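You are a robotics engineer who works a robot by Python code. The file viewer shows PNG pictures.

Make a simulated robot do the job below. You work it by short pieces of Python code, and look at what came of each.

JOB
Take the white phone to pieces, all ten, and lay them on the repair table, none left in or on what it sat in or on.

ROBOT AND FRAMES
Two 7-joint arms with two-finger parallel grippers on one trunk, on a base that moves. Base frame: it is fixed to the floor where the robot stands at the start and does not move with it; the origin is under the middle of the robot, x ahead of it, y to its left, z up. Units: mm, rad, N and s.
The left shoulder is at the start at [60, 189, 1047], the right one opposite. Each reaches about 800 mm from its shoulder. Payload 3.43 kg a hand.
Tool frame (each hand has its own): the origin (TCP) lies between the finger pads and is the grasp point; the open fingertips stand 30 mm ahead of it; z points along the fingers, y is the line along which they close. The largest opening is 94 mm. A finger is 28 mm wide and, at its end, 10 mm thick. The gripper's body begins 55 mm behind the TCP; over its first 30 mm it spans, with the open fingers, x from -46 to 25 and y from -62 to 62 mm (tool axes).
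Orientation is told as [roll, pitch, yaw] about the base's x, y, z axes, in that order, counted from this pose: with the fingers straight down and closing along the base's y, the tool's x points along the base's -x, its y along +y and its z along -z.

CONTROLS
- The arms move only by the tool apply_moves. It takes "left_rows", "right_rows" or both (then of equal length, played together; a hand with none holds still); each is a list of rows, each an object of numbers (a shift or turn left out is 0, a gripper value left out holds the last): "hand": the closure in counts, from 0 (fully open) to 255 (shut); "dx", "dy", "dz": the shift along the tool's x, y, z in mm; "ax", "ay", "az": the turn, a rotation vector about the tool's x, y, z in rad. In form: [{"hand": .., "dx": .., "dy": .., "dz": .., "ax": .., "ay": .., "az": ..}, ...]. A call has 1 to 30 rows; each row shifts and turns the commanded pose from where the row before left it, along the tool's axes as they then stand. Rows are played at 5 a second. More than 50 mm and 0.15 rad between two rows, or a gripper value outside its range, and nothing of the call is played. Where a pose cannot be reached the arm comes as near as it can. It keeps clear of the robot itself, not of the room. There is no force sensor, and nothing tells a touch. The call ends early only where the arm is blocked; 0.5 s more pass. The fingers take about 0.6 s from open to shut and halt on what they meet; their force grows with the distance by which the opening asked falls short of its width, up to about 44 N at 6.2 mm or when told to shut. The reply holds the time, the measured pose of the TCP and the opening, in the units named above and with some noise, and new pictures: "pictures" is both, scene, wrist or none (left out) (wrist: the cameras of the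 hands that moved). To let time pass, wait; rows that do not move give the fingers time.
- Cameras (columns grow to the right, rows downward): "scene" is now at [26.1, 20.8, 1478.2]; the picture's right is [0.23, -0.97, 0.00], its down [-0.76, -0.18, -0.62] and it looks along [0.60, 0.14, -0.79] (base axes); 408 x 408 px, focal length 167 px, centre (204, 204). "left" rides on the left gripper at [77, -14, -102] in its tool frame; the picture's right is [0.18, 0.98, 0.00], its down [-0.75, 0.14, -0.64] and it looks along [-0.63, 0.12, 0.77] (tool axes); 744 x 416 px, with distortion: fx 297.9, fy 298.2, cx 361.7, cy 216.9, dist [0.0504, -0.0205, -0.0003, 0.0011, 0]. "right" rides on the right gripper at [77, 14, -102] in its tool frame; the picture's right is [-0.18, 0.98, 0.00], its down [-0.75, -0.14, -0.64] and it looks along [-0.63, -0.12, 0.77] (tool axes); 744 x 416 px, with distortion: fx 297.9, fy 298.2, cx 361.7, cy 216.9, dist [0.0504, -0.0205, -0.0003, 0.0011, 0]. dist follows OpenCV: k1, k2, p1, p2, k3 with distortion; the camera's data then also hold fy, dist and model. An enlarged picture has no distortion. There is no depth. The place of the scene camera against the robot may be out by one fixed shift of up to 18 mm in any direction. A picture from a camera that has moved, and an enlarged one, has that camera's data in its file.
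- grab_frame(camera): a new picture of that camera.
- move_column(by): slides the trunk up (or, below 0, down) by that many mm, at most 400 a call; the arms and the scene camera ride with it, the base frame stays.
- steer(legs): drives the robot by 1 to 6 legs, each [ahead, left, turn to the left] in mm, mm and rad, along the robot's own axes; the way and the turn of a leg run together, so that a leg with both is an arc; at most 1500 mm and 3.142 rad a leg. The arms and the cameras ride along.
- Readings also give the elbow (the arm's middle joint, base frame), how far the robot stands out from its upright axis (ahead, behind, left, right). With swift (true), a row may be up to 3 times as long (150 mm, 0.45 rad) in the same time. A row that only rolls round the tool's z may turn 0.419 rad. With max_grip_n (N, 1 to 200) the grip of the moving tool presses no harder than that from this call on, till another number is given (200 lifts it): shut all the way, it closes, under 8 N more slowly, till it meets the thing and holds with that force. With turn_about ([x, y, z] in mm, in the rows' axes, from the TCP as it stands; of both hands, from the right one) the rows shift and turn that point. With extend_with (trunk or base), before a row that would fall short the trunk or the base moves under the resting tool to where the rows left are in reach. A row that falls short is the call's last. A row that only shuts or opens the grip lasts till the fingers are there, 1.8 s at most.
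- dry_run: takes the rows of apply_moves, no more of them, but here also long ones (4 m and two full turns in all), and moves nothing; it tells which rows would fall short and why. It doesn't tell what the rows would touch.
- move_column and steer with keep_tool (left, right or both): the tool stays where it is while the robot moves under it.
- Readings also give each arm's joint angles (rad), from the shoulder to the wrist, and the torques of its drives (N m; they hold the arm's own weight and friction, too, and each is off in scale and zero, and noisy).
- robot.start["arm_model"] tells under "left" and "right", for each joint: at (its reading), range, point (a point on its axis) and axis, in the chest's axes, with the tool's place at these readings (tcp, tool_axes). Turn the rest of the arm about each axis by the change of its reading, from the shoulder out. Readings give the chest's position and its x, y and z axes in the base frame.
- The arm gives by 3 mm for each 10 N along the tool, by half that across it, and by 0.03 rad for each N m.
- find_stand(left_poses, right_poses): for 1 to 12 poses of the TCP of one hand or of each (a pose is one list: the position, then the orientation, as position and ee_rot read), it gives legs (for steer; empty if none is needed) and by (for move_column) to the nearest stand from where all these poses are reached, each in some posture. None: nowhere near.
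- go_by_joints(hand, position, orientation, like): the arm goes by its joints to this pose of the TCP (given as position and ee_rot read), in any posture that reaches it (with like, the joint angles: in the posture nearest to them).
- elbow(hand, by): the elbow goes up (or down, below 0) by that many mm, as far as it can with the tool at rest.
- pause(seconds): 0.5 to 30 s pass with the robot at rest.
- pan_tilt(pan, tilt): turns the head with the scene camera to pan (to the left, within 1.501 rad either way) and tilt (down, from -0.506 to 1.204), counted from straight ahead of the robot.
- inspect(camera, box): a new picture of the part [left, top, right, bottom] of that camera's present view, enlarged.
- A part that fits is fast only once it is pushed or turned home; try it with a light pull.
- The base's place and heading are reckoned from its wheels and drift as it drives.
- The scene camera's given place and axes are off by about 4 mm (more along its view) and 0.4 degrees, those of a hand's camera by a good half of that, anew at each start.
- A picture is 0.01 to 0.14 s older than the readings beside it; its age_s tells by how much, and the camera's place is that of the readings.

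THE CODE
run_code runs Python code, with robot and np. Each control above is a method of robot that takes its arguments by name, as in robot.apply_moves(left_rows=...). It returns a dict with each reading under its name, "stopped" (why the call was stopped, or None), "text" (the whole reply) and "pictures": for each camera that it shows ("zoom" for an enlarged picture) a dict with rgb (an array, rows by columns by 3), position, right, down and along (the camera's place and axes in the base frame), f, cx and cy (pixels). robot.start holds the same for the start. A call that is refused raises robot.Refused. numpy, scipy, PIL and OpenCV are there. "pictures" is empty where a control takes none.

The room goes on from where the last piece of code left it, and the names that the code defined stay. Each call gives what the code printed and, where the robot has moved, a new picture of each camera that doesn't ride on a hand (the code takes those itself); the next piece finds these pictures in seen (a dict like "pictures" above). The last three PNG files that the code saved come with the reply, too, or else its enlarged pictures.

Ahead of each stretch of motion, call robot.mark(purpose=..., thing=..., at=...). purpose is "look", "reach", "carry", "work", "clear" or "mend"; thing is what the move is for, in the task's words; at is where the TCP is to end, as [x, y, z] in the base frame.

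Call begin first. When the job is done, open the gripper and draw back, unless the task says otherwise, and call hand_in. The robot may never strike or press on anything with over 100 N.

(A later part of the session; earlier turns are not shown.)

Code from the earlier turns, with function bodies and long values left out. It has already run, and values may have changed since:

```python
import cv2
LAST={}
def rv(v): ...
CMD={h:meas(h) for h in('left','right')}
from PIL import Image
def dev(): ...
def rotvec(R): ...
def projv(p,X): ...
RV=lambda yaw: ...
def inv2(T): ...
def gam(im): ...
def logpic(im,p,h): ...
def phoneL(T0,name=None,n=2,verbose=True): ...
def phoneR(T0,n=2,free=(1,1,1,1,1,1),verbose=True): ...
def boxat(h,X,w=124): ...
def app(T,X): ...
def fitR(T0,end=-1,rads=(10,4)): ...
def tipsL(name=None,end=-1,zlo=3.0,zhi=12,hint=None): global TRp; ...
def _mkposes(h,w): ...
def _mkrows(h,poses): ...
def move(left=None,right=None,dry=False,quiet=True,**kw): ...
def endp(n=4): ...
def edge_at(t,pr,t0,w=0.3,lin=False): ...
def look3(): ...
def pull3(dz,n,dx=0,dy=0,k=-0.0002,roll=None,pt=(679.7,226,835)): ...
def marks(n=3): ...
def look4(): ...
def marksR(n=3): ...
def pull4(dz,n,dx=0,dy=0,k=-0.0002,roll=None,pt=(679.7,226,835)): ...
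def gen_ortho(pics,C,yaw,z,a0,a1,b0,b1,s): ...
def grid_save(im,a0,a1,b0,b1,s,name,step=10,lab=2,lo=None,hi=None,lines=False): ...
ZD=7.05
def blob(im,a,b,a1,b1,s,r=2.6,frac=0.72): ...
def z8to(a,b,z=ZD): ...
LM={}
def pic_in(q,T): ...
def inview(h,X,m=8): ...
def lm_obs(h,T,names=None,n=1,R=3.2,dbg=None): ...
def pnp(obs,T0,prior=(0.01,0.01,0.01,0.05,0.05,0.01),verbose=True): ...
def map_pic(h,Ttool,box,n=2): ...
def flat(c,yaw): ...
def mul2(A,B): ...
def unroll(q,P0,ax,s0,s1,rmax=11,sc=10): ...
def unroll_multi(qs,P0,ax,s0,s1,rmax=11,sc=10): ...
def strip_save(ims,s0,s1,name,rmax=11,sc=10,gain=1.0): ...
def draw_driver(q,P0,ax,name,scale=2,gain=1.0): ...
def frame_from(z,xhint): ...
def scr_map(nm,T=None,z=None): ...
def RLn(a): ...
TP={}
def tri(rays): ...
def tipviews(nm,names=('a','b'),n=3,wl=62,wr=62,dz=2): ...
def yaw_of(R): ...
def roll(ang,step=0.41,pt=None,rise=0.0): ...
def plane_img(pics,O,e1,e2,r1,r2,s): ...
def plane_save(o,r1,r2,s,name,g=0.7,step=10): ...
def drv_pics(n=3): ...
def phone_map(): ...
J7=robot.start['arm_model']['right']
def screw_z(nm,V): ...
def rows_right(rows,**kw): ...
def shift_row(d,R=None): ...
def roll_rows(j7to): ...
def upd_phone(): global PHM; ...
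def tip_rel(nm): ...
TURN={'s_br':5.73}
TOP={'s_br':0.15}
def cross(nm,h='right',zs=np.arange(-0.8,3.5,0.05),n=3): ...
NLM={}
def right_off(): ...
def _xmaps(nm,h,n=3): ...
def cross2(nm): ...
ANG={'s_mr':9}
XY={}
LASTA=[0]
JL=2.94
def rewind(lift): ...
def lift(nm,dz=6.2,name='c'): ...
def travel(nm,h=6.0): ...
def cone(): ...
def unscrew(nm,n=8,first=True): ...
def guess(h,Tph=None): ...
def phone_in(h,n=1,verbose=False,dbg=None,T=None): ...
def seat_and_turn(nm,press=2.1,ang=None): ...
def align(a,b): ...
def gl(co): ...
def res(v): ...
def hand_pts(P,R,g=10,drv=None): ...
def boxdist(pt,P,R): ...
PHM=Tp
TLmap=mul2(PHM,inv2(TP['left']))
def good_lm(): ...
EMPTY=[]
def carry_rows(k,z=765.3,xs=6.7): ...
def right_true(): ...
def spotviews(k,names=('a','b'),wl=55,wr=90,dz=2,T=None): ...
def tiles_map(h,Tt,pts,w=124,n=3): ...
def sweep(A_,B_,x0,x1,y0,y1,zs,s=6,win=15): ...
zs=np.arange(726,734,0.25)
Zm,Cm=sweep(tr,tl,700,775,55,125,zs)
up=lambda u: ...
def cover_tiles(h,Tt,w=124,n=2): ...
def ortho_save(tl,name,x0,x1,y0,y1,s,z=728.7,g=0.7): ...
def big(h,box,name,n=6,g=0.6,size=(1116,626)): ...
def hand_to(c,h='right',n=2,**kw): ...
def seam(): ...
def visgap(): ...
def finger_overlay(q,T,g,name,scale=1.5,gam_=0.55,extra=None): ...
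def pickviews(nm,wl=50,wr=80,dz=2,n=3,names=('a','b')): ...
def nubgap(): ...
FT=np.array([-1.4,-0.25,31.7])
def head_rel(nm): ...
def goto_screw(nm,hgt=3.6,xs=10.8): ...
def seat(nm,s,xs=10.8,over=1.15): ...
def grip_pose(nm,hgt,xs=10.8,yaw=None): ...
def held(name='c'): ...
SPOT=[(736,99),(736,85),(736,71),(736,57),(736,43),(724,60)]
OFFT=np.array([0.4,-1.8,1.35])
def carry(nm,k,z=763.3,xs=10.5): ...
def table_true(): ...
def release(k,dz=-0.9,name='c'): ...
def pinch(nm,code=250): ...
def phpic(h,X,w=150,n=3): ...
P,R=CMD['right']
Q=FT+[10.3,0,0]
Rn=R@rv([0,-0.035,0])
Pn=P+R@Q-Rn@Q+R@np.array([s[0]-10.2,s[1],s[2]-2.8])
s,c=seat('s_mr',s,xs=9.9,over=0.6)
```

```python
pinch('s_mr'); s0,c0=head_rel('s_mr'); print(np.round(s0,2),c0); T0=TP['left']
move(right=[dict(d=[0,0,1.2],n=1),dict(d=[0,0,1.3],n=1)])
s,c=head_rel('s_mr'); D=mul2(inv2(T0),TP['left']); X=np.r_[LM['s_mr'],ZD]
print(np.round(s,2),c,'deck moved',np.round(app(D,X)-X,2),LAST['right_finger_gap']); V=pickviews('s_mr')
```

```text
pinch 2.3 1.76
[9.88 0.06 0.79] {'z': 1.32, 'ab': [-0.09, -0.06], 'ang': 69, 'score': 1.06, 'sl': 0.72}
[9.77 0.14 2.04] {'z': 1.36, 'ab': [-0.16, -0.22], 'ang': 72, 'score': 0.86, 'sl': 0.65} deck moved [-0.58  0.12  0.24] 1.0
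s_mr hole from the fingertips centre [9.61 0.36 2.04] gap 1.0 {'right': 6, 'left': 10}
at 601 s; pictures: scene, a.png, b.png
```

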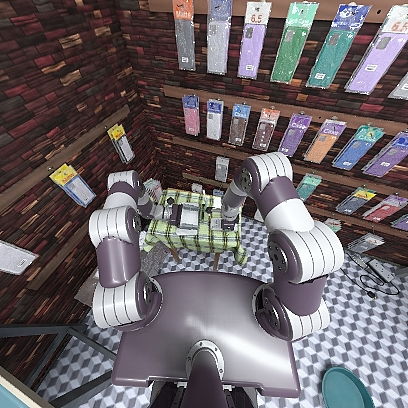

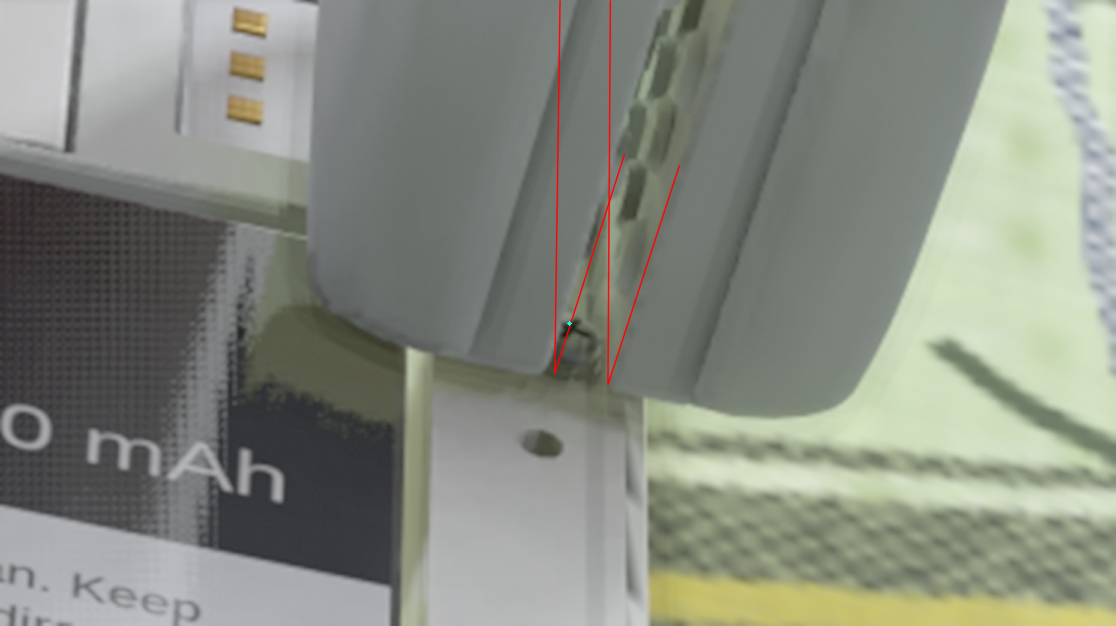

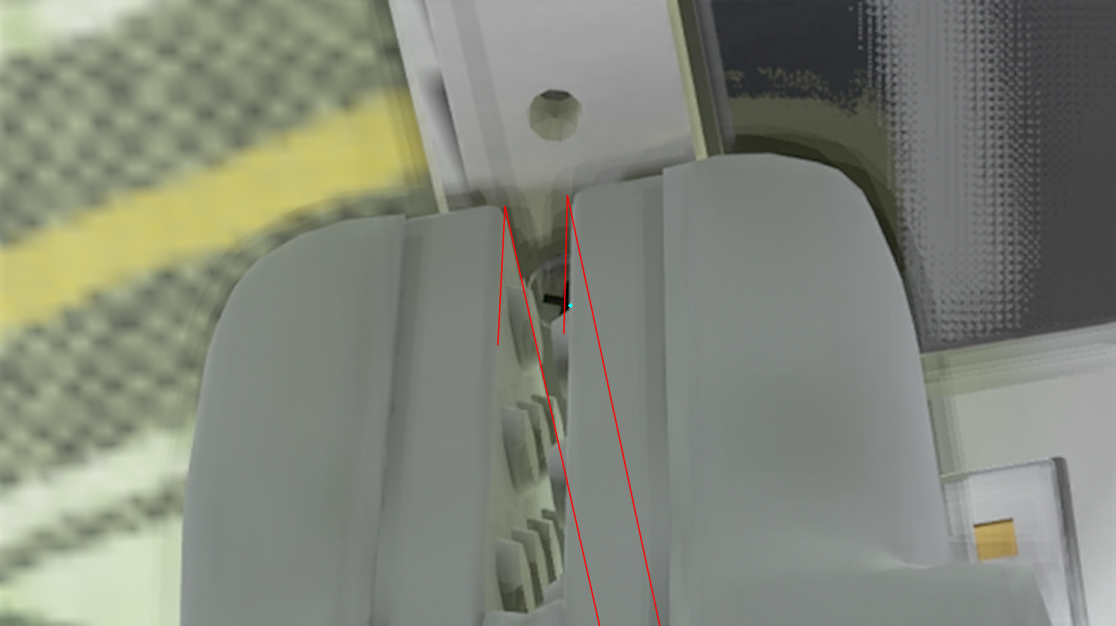

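```python
print(LAST['right_joint_angles'] if 'right_joint_angles' in LAST else [k for k in LAST]); print(J7, JL)
print(rotvec(TP['right'][1].T@RV(0).T))
```

```text
['stopped', 'clock', 'left_position', 'left_ee_rot', 'left_finger_gap', 'left_joint angles', 'left_joint torques', 'left_elbow', 'right_position', 'right_ee_rot', 'right_finger_gap', 'right_joint angles', 'right_joint torques', 'right_elbow', 'trunk travel left (down, up)', 'robot x, y, heading', 'stands out', 'chest position', 'chest axes', 'head pan, tilt', "right joints allow a turn about the tool's z of", "left joints allow a turn about the tool's z of", 'right hand out of reach, approached as far as the arm can']
{'at': [-0.30596, -0.07173, 0.22323, 2.03907, -0.00017, 0.95138, 0.30578], 'range': [[-2.25147, 2.25147], [-0.31416, 2.70526], [-0.45379, 1.65806], [0.03491, 2.56563], [-2.86234, 2.86234], [-2.00713, 0.95993], [-3.00197, 3.00197]], 'point': [[59.3, -189.1, -99.6], [59.2, -189.2, 0.4], [48.2, -192.7, 158.7], [103.6, -175.2, 310.5], [190.0, -147.9, 288.5], [332.9, -102.8, 181.9], [332.9, -102.7, 111.9]], 'axis': [[0.0008, 0.0003, -1.0], [-0.3011, 0.9536, 0.0001], [-0.3011, 0.9536, 0.0001], [-0.3011, 0.9536, 0.0001], [0.7768, 0.2454, -0.58], [-0.3012, 0.9536, 0.0], [0.0007, 0.0002, -1.0]], 'slides': [False, False, False, False, False, False, False], 'tcp': [333.0, -102.7, -23.1], 'tool_axes': [[-1.0, -0.0001, -0.0007], [-0.0001, 1.0, 0.0002], [0.0007, 0.0002, -1.0]]} 2.94
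[-0.004 -0.026  0.003]
at 601 s; pictures: none, as the robot has not moved
```

```python
print(LAST['right_joint angles'])
s,c=head_rel('s_mr'); s=app(TP['right'],np.r_[np.array(LM['s_mr'])+[0.0,0.1],ZD])-FT
P,R=CMD['right']; Rn=R@rv([0.003,0.028,0])
Pn=P+R@(FT+[s[0],s[1],s[2]-3.4])-Rn@FT
robot.mark(purpose='mend',thing='screw mr: spin out its last thread with the fingertips',at=[float(v) for v in Pn-[0,0,2.4]])
move(right=[dict(d=[0,0,3.0],gap=7.7,n=1),dict(p=Pn+[0,0,1.5],R=Rn,n=1),dict(p=Pn,n=1)])
s,c=head_rel('s_mr'); print(np.round(s,2),c,LAST['right_finger_gap'],NLM,rotvec(TP['right'][1].T@RV(0).T)); V=pickviews('s_mr')
```

```text
[-0.318, 0.511, 0.648, 1.665, -0.094, 0.335, 2.007]
[0.07 0.   3.07] {'z': 1.16, 'ab': [0.06, -0.09], 'ang': 69, 'score': 1.22, 'sl': 0.61} 7.9 {'right': 5, 'left': 10} [-0.006 -0.003  0.005]
s_mr hole from the fingertips centre [0.13 0.09 3.07] gap 7.9 {'right': 5, 'left': 10}
at 602 s; pictures: scene, a.png, b.png
```

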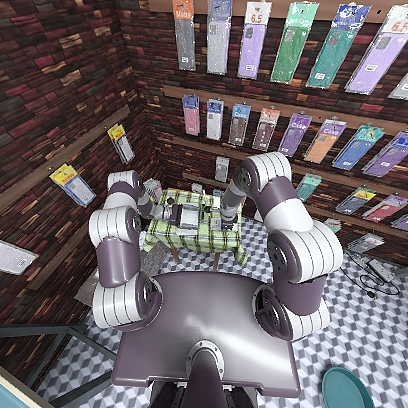

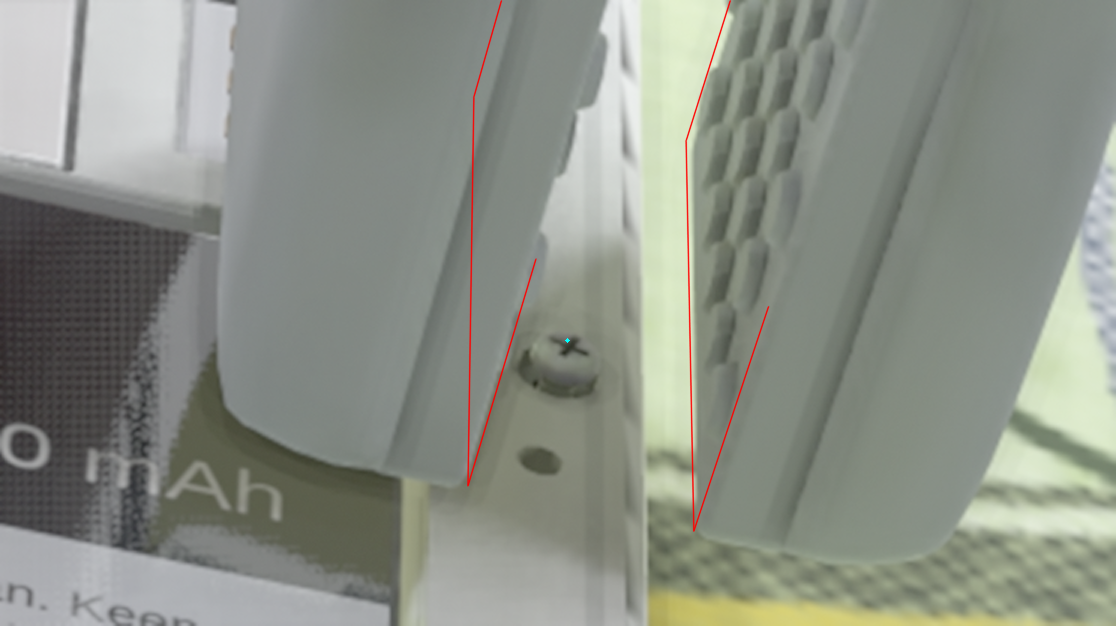

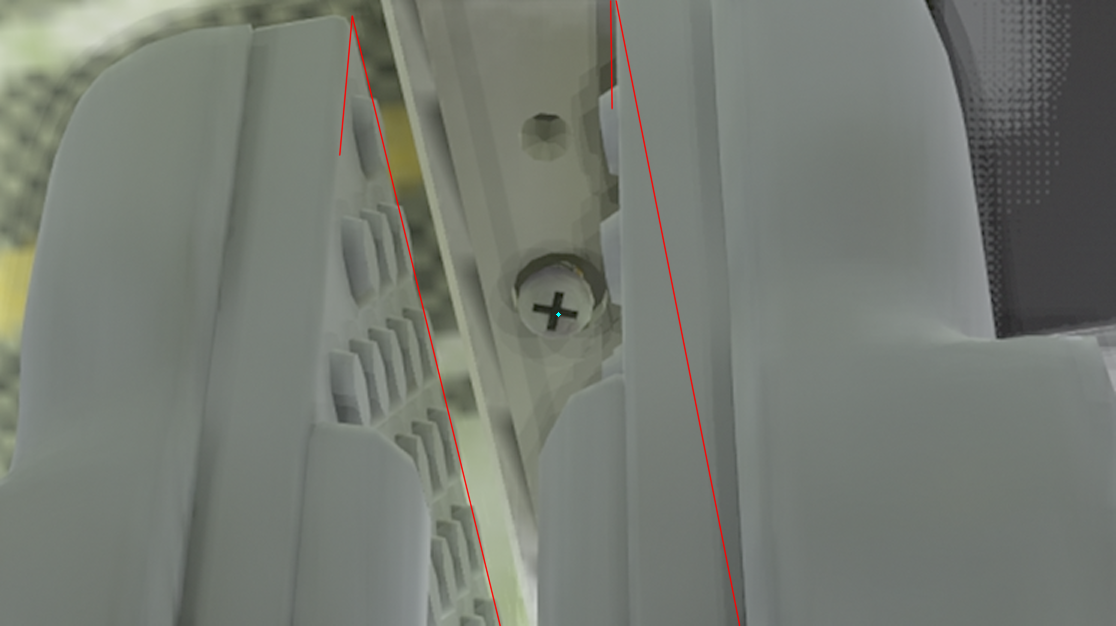

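```python
T0=TP['left']; move(right=[dict(d=[0,0,-2.15],n=1)])
s,c=head_rel('s_mr'); D=mul2(inv2(T0),TP['left']); X=np.r_[LM['s_mr'],ZD]
print(np.round(s,2),c,'deck moved',np.round(app(D,X)-X,2),NLM,rotvec(TP['right'][1].T@RV(0).T))
```

```text
[ 0.25 -0.49  1.21] {'z': 1.08, 'ab': [0.25, -0.19], 'ang': 69, 'score': 1.21, 'sl': 0.69} deck moved [-0.24  0.02  0.09] {'right': 6, 'left': 10} [-0.011 -0.001  0.004]
at 602 s; pictures: scene, 8334_zoom.png, 8335_zoom.png, 8336_zoom.png
```

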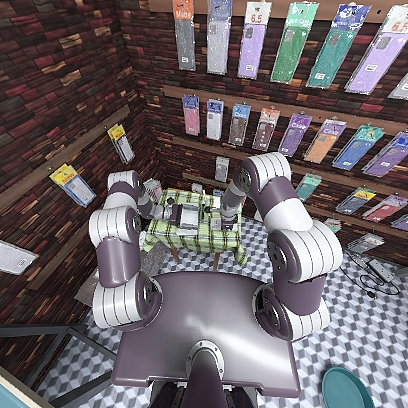

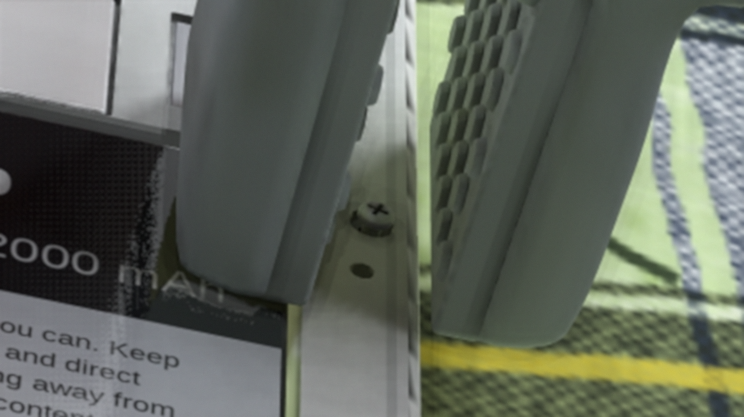

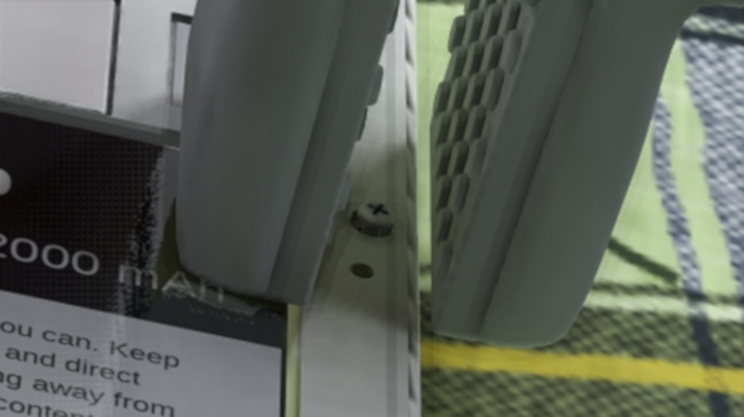

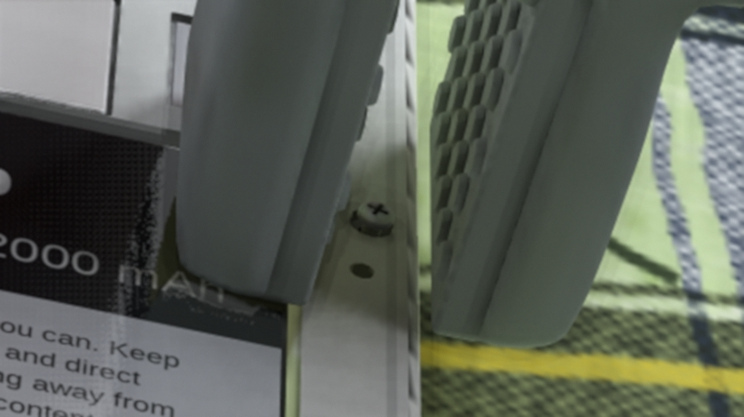

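```python
R=CMD['right'][1]; move(right=[dict(d=R@np.array([0.1,-0.35,0.6]),n=1)])
g=hand_to(250,n=2); upd_phone(); phone_in('right'); s=app(TP['right'],np.r_[LM['s_mr'],ZD])-FT; print('pinched',g,np.round(s,2),NLM)
T0=TP['left']; PH0=PHM
rr,a=roll_rows(LAST['right_joint angles'][6]-1.66); rows_right(rr)
upd_phone(); phone_in('right'); s=app(TP['right'],np.r_[LM['s_mr'],ZD])-FT; D=mul2(inv2(T0),TP['left'])
print('rolled',LAST['right_finger_gap'],np.round(s,2),NLM,'phone moved',np.round(D[0],2),np.round(rotvec(D[1]),3),LAST['right_joint angles'])
V=pickviews('s_mr',wl=90,wr=160)
```

```text
pinched 2.3 [0.59 0.13 0.69] {'right': 6, 'left': 9}
rolled 2.3 [ 0.79 -0.04 -0.13] {'right': 8, 'left': 9} phone moved [-1.29  0.03 -0.04] [-0.001  0.     0.044] [-0.325, 0.522, 0.639, 1.667, -0.019, 0.319, 0.281]
s_mr hole from the fingertips centre [ 0.79 -0.04 -0.13] gap 2.3 {'right': 8, 'left': 9}
at 606 s; pictures: scene, a.png, b.png
```

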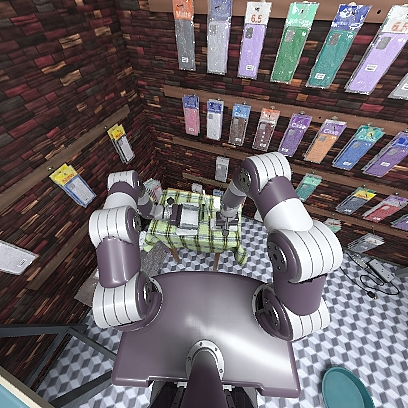

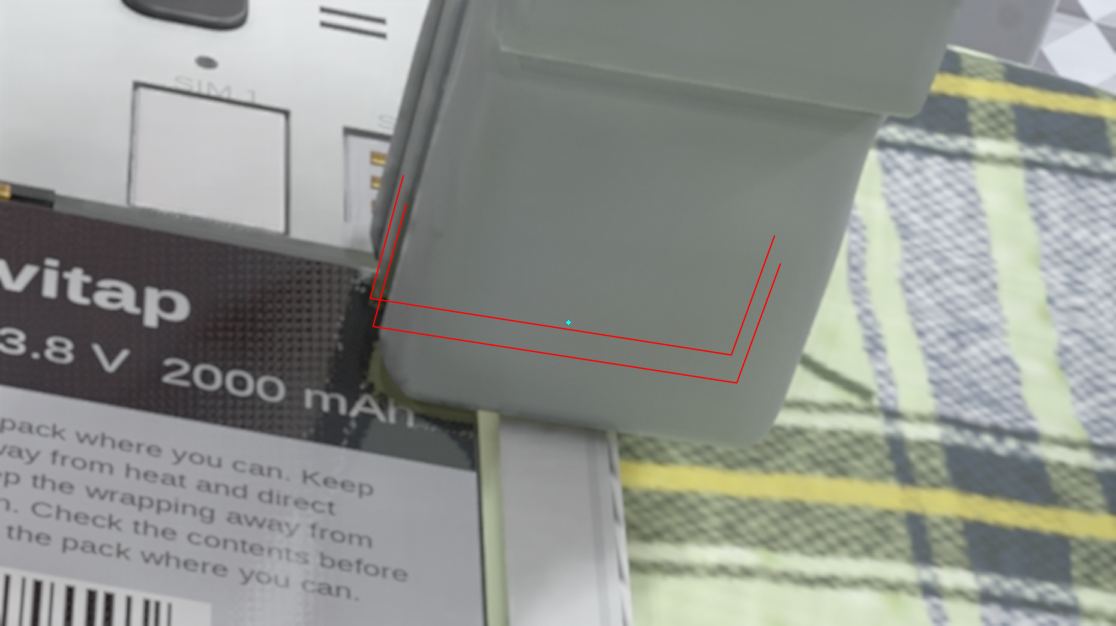

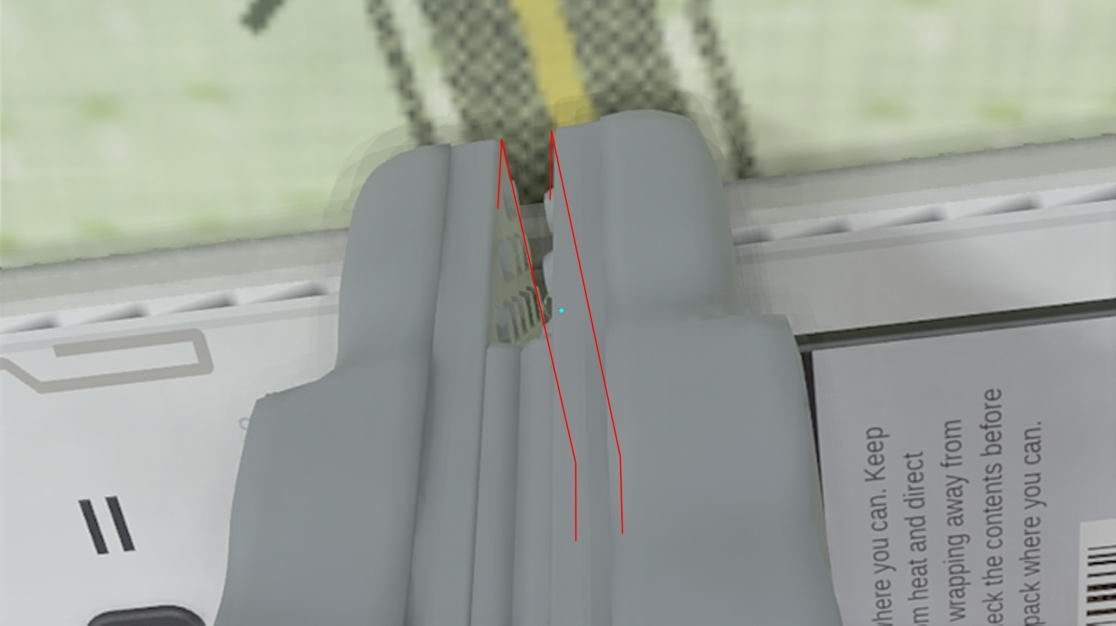

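```python
T0=TP['left']
rr,a=roll_rows(-2.8); rows_right(rr)
upd_phone(); phone_in('right'); s=app(TP['right'],np.r_[LM['s_mr'],ZD])-FT; D=mul2(inv2(T0),TP['left'])
print('rolled',LAST['right_finger_gap'],np.round(s,2),NLM,'phone moved',np.round(D[0],2),np.round(rotvec(D[1]),3),LAST['right_joint angles'])
V=pickviews('s_mr',wl=200,wr=200)
```

```text
rolled 2.3 [ 0.4  -0.71  0.05] {'right': 0, 'left': 0} phone moved [0. 0. 0.] [0. 0. 0.] [-0.325, 0.532, 0.623, 1.674, -0.019, 0.321, -2.803]
s_mr hole from the fingertips centre [ 0.4  -0.71  0.05] gap 2.3 {'right': 0, 'left': 0}
at 608 s; pictures: scene, a.png, b.png
```

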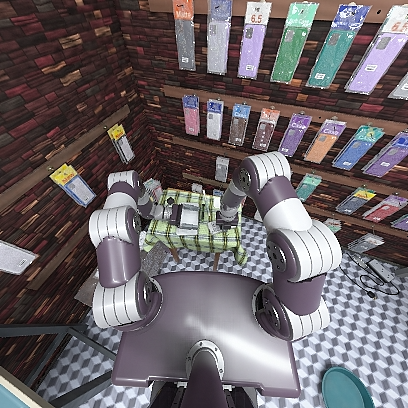

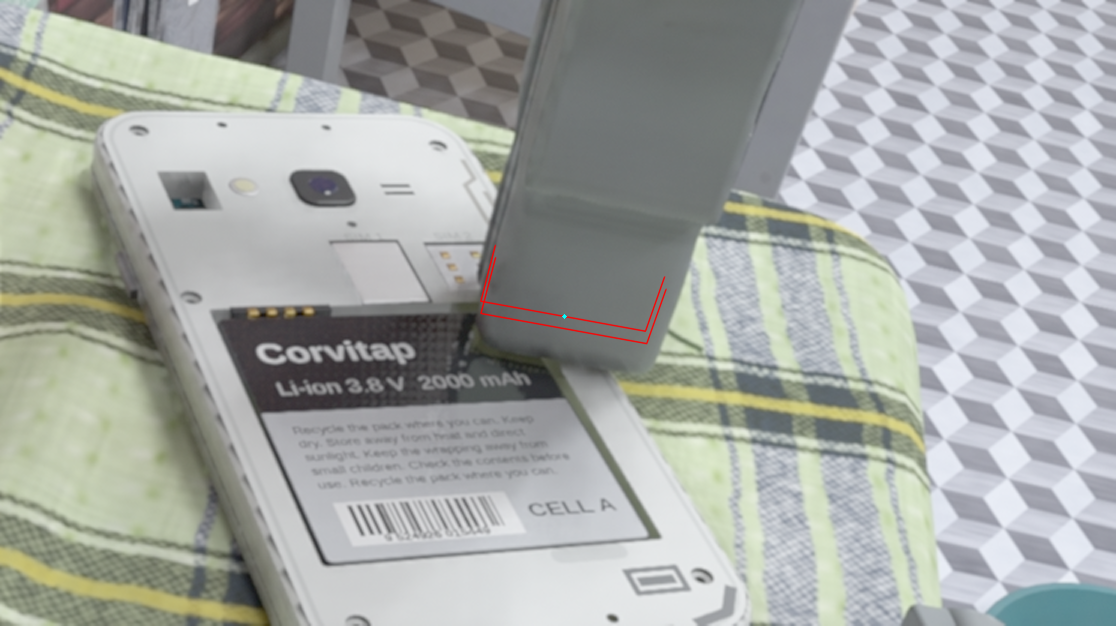

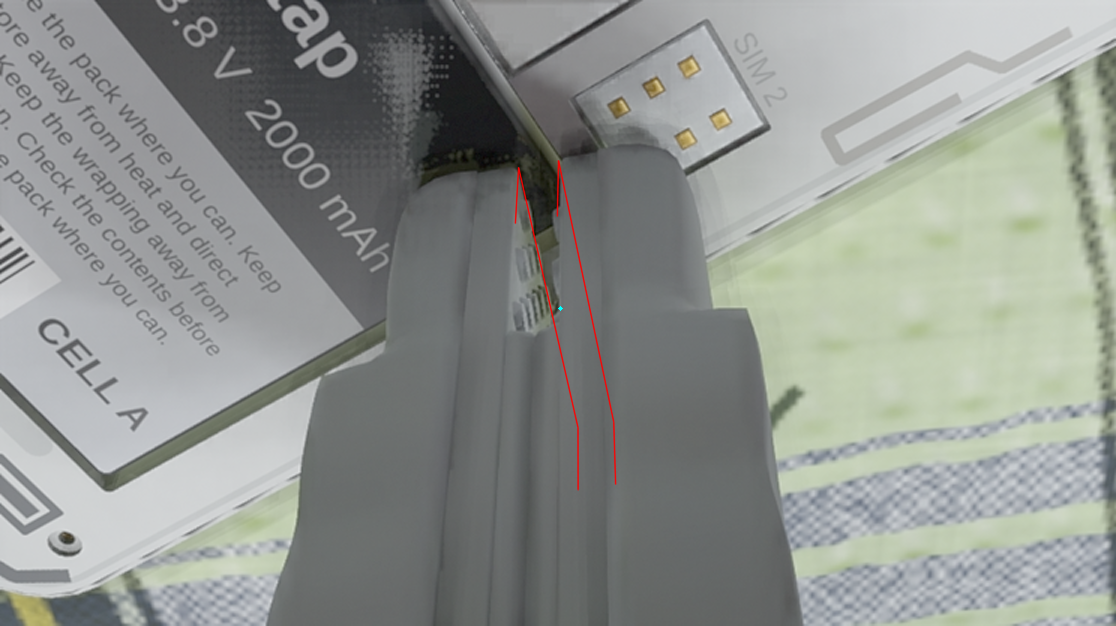

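```python
Tl0=TP['left']; Xc=np.r_[LM['s_mr'],ZD]; best=None
ims=[phpic('left',[0,0,ZD],w=300,n=1)]
q=ims[0]; o=gen_ortho([q],(0,0),0,ZD,-90,90,-80,70,5); Image.fromarray(np.clip(o,0,255).astype(np.uint8)).save('a.png')
for th in (0.35,0.42,0.49):
    Rz=rv([0,0,th]); T=mul2(Tl0,(Xc-Rz@Xc,Rz)); n=len(lm_obs('left',T,names=good_lm(),R=4)); print(th,n)
    if best is None or n>best[0]: best=(n,T)
```

```text
0.35 10
0.42 3
0.49 0
at 608 s; pictures: a.png
```

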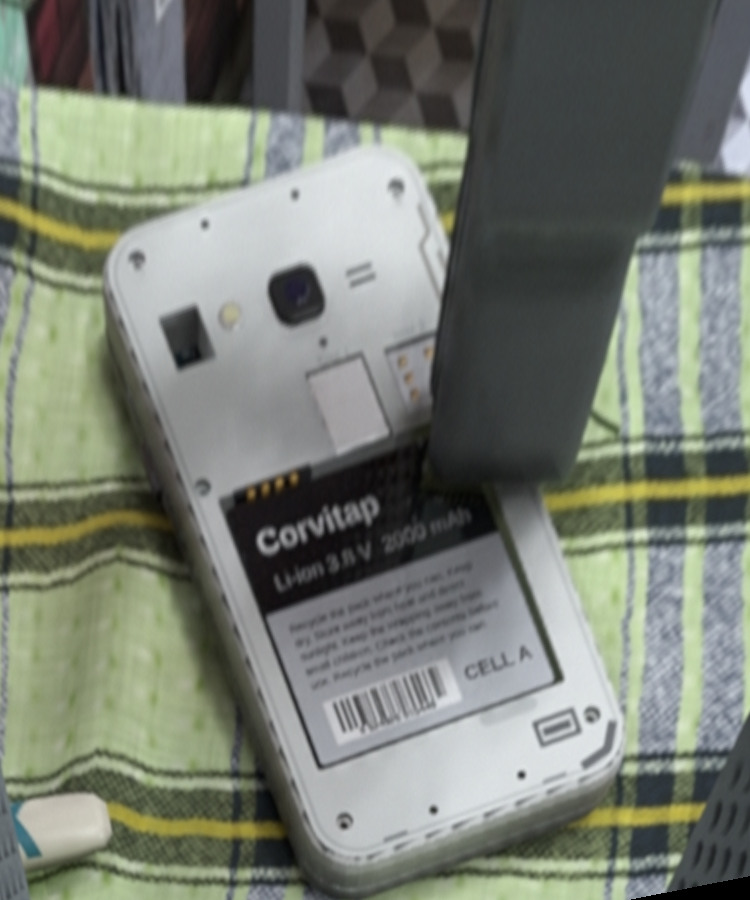

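```python
TP['left']=best[1]; upd_phone(); upd_phone(); phone_in('right'); s=app(TP['right'],np.r_[LM['s_mr'],ZD])-FT
print(PHM[0],rotvec(PHM[1]),NLM,np.round(s,2)); T0=TP['left']
move(right=[dict(d=[0,0,2.2],n=1),dict(d=[0,0,2.3],n=1)])
upd_phone(); phone_in('right'); s=app(TP['right'],np.r_[LM['s_mr'],ZD])-FT; D=mul2(inv2(T0),TP['left'])
print(LAST['right_finger_gap'],np.round(s,2),'deck moved',np.round(app(D,Xc)-Xc,2),NLM); V=pickviews('s_mr',wl=70,wr=80)
```

```text
[656.92   70.152 729.741] [-0.001 -0.011 -1.204] {'right': 9, 'left': 10} [0.22 0.1  0.08]
2.3 [-0.24 -0.49  3.35] deck moved [-0.3   0.08  0.55] {'right': 9, 'left': 10}
s_mr hole from the fingertips centre [-0.24 -0.49  3.35] gap 2.3 {'right': 9, 'left': 10}
at 608 s; pictures: scene, a.png, b.png
```

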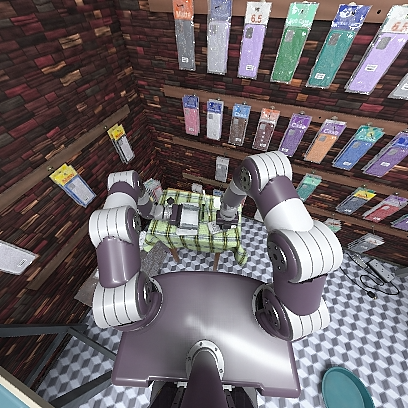

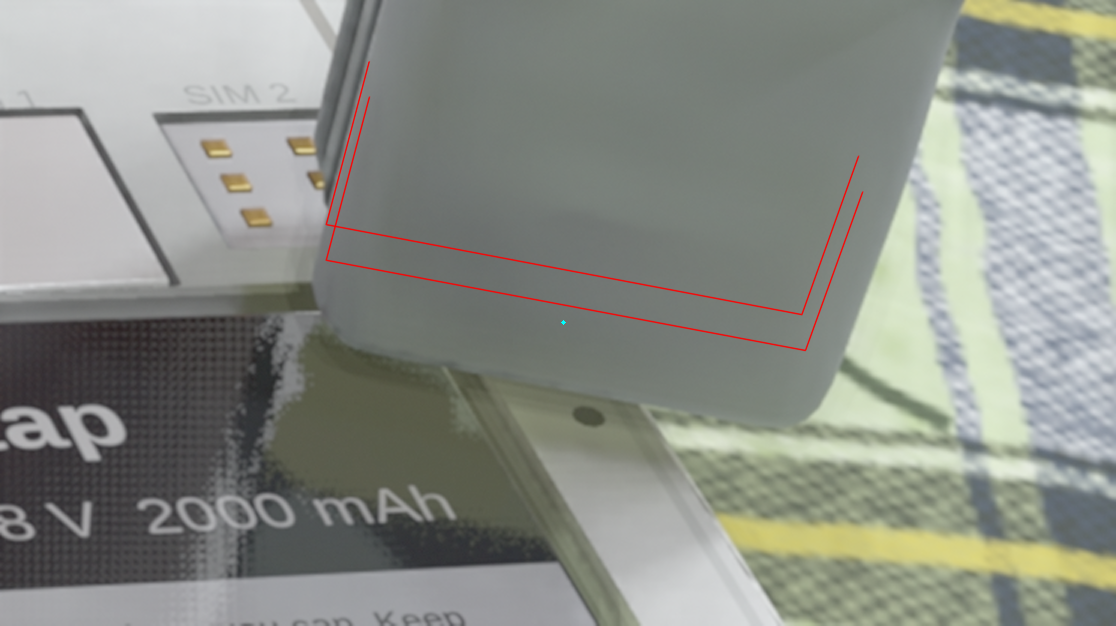

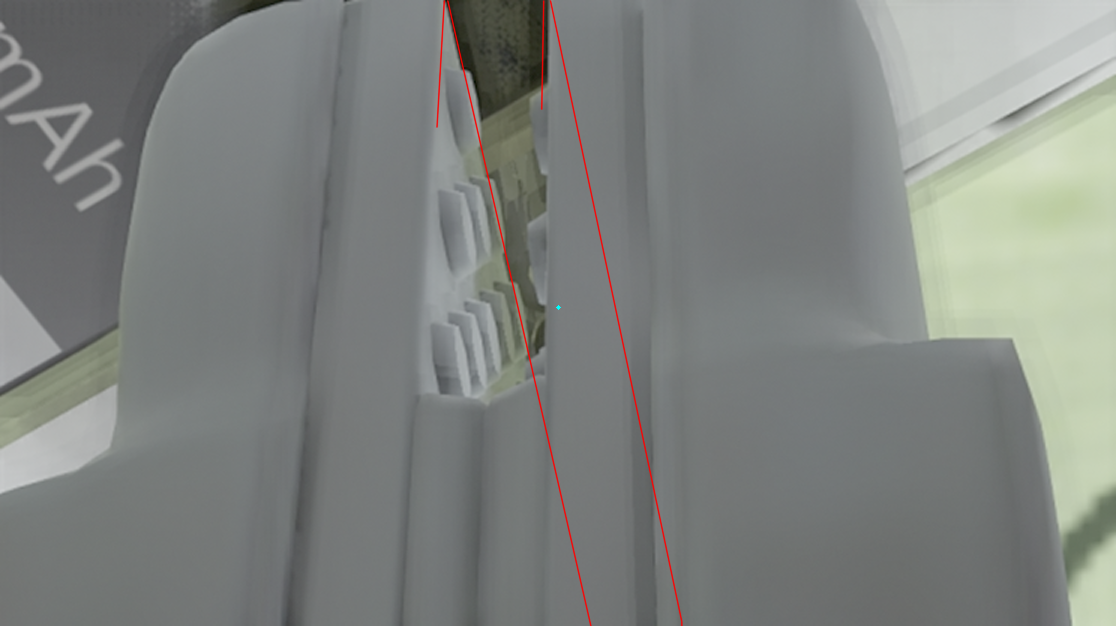

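```python
tl=cover_tiles('left',TLmap); ortho_save(tl,'a',600,800,-40,160,4.5)
q=map_pic('left',TLmap,boxat('left',app(inv2(TLmap),np.array([725,45,729.])),w=150),3); Image.fromarray(np.clip(q['rgb'],0,255).astype(np.uint8)).resize((1116,626),Image.BICUBIC).save('b.png')
print(Zm.shape, zs if len(zs)<40 else (zs[0],zs[-1]))
```

```text
(450, 420) [726.   726.25 726.5  726.75 727.   727.25 727.5  727.75 728.   728.25 728.5  728.75 729.   729.25 729.5  729.75 730.   730.25 730.5  730.75 731.
 731.25 731.5  731.75 732.   732.25 732.5  732.75 733.   733.25 733.5  733.75]
at 608 s; pictures: a.png, b.png
```

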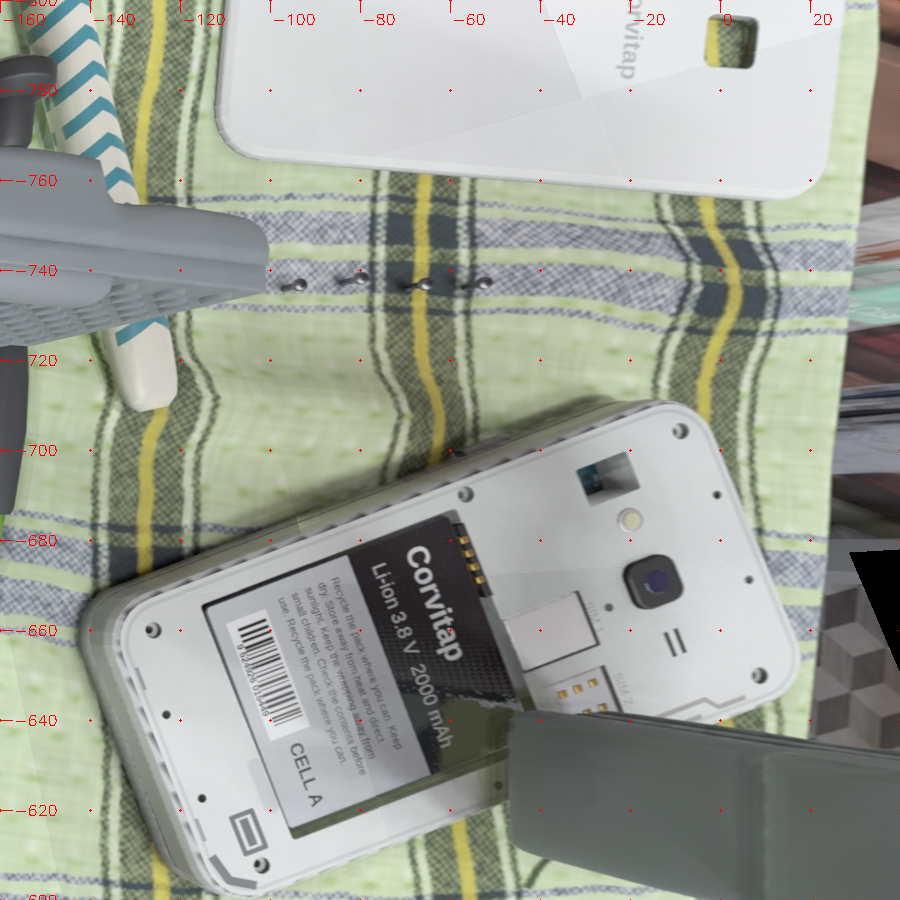

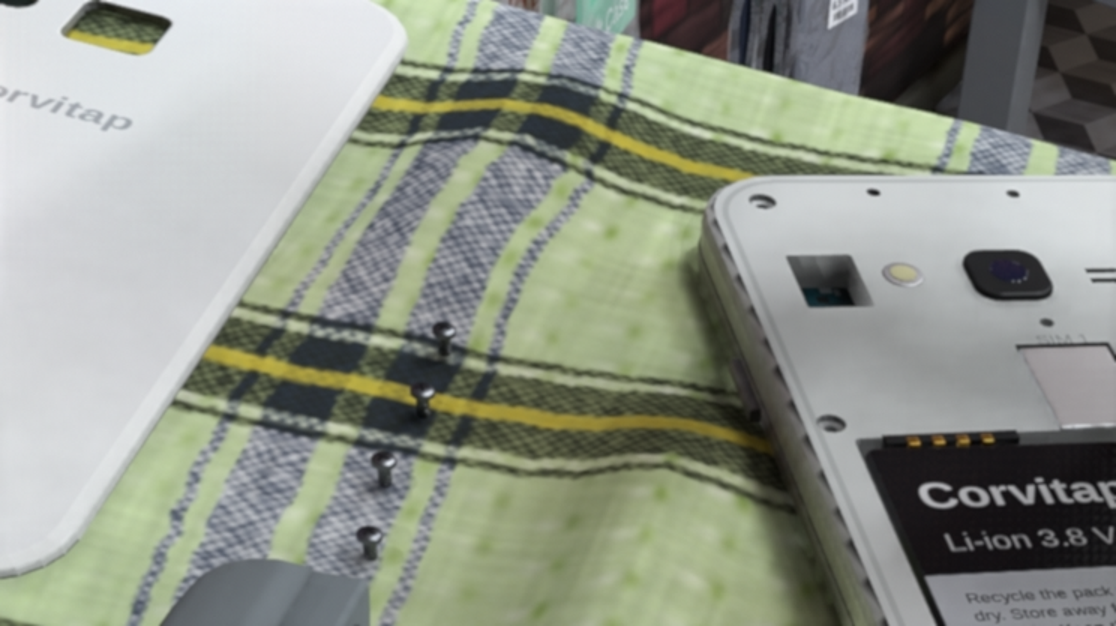

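```python
SPOT[4]=(736,39); P,R=CMD['right']; Rn=RV(1.6); Pn=np.r_[np.array(SPOT[4])-OFFT[:2],763.0]
robot.mark(purpose='carry',thing='screw mr',at=[float(v) for v in Pn-[0,0,0.9]])
a=P+(Pn-P)*0.08; a[2]=P[2]+7; b=P+(Pn-P)*0.9; b[2]=P[2]+4
path=[dict(d=[0,0,4],n=1),dict(p=a,n=1),dict(p=b,R=Rn,step=28,astep=0.14),dict(p=Pn+[0,0,4],n=1),dict(p=Pn,n=1)]
r=move(right=path); print(LAST['right_finger_gap'],dev())
EMPTY.append('s_mr'); upd_phone(); V=tipviews('s_mr',names=(None,None))
Image.fromarray(np.clip(V['left']['rgb'],0,255).astype(np.uint8)).save('c.png')
o=spotviews(4,T=table_true(),wl=80,wr=130)
```

```text
2.3 {'left': array([-0.2, -0.8, -1.8]), 'right': array([ 0.1, -1.3,  1.9])}
at 612 s; pictures: scene, c.png, a.png, b.png
```

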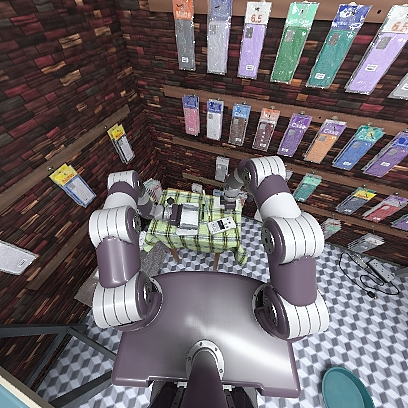

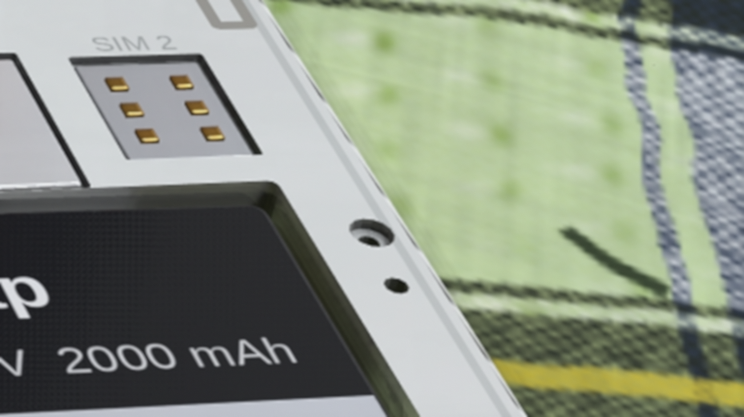

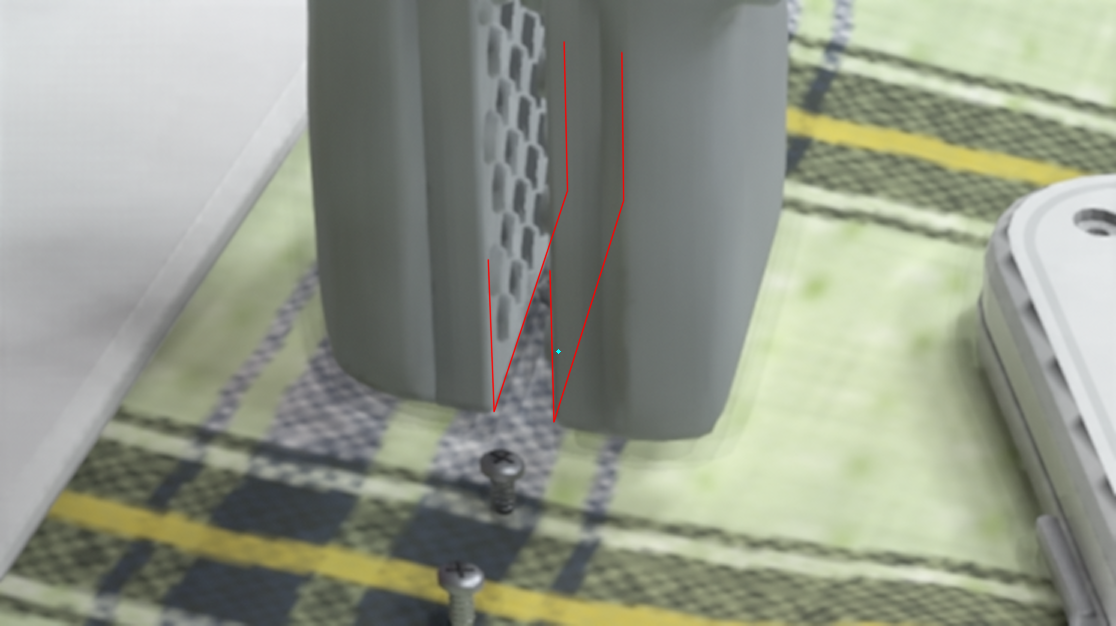

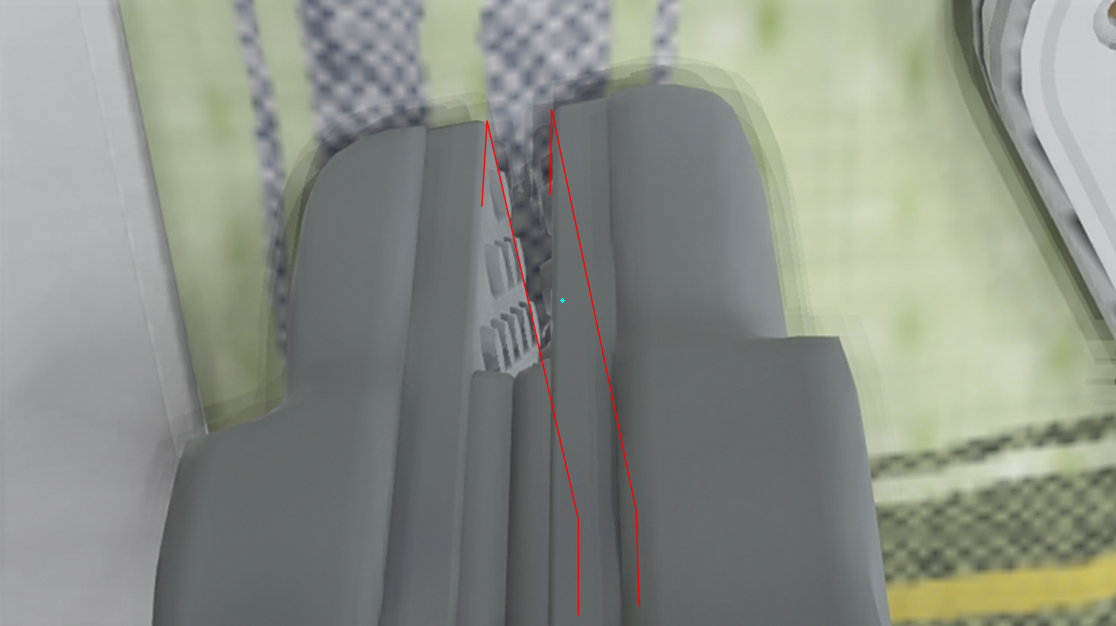

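```python
release(4,dz=-1.1)
upd_phone(); print(PHM[0],rotvec(PHM[1]),NLM)
im=big('left',boxat('left',app(TP['left'],np.array([[70,35,0],[70,-35,7],[-70,35,0],[-70,-35,7]])),w=124),'a')
```

```text
released 7.0
[656.713  70.402 729.915] [-0.012  0.003 -1.207] {'right': 9, 'left': 12}
at 613 s; pictures: scene, c.png, a.png
```

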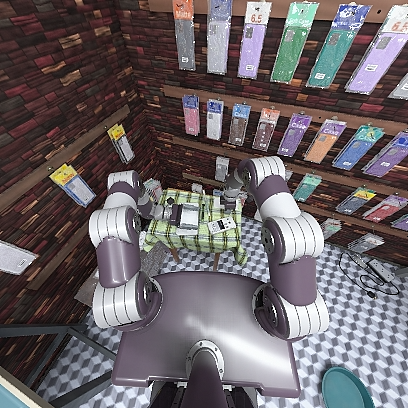

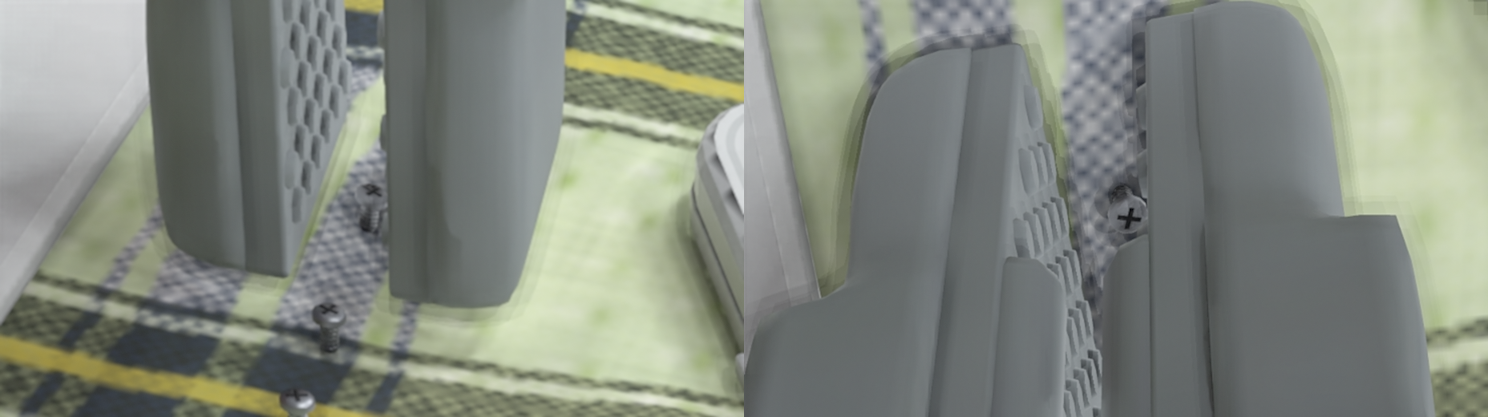

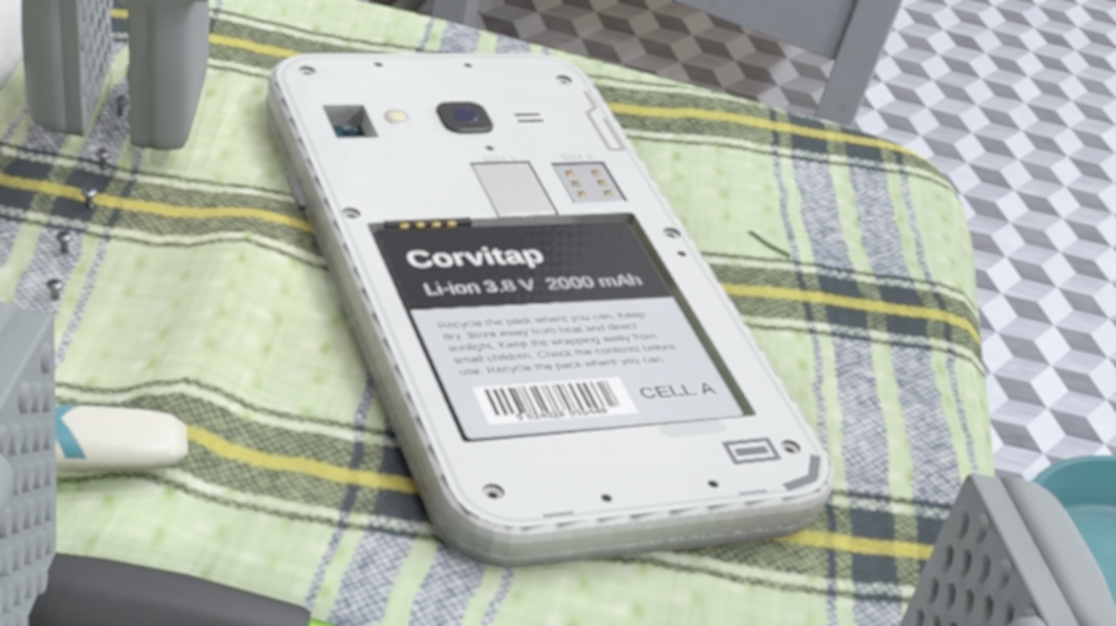

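```python
def lview(X,w,name,n=4,g=0.8,marks=()):
    q=phpic('left',X,w=w,n=n); im=np.clip(255*(np.clip(q['rgb'],0,255)/255)**g,0,255).astype(np.uint8); im=cv2.resize(im,(1116,626),interpolation=cv2.INTER_CUBIC)
    for X_ in marks:
        uv=projv(q,np.array(X_,float))*1.5; cv2.circle(im,(int(uv[0]),int(uv[1])),2,(255,0,0),-1)
    Image.fromarray(im).save(name+'.png'); return q
lview([-60,28,4],70,'a',marks=[(-50,34,z) for z in (0,2.3,4.5,7.05)])
lview([-62,-22,4],70,'b')
lview([5,10,6],80,'c')
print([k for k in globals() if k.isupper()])
```

```text
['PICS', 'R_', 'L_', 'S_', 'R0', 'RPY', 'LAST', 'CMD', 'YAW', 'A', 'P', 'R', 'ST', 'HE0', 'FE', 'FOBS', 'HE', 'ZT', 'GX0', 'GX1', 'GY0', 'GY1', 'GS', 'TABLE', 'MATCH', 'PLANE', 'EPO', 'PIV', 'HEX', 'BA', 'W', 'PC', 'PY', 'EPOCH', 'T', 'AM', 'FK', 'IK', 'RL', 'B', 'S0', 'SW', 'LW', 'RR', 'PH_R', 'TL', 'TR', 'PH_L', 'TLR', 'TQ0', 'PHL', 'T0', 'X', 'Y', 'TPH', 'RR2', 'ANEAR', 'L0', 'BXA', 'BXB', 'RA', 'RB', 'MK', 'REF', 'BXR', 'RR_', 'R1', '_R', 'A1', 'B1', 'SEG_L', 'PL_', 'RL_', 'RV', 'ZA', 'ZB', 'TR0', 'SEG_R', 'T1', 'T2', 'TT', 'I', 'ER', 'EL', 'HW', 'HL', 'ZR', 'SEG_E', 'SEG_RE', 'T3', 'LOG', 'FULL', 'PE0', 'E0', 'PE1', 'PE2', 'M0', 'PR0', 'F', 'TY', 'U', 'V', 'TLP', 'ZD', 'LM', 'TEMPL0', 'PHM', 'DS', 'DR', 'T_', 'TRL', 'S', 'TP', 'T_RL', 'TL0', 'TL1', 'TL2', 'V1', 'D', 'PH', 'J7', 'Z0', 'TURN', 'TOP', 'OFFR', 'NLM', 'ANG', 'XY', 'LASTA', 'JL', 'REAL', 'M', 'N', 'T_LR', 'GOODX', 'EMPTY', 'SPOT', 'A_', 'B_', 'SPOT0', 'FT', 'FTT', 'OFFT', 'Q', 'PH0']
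at 613 s; pictures: a.png, b.png, c.png
```

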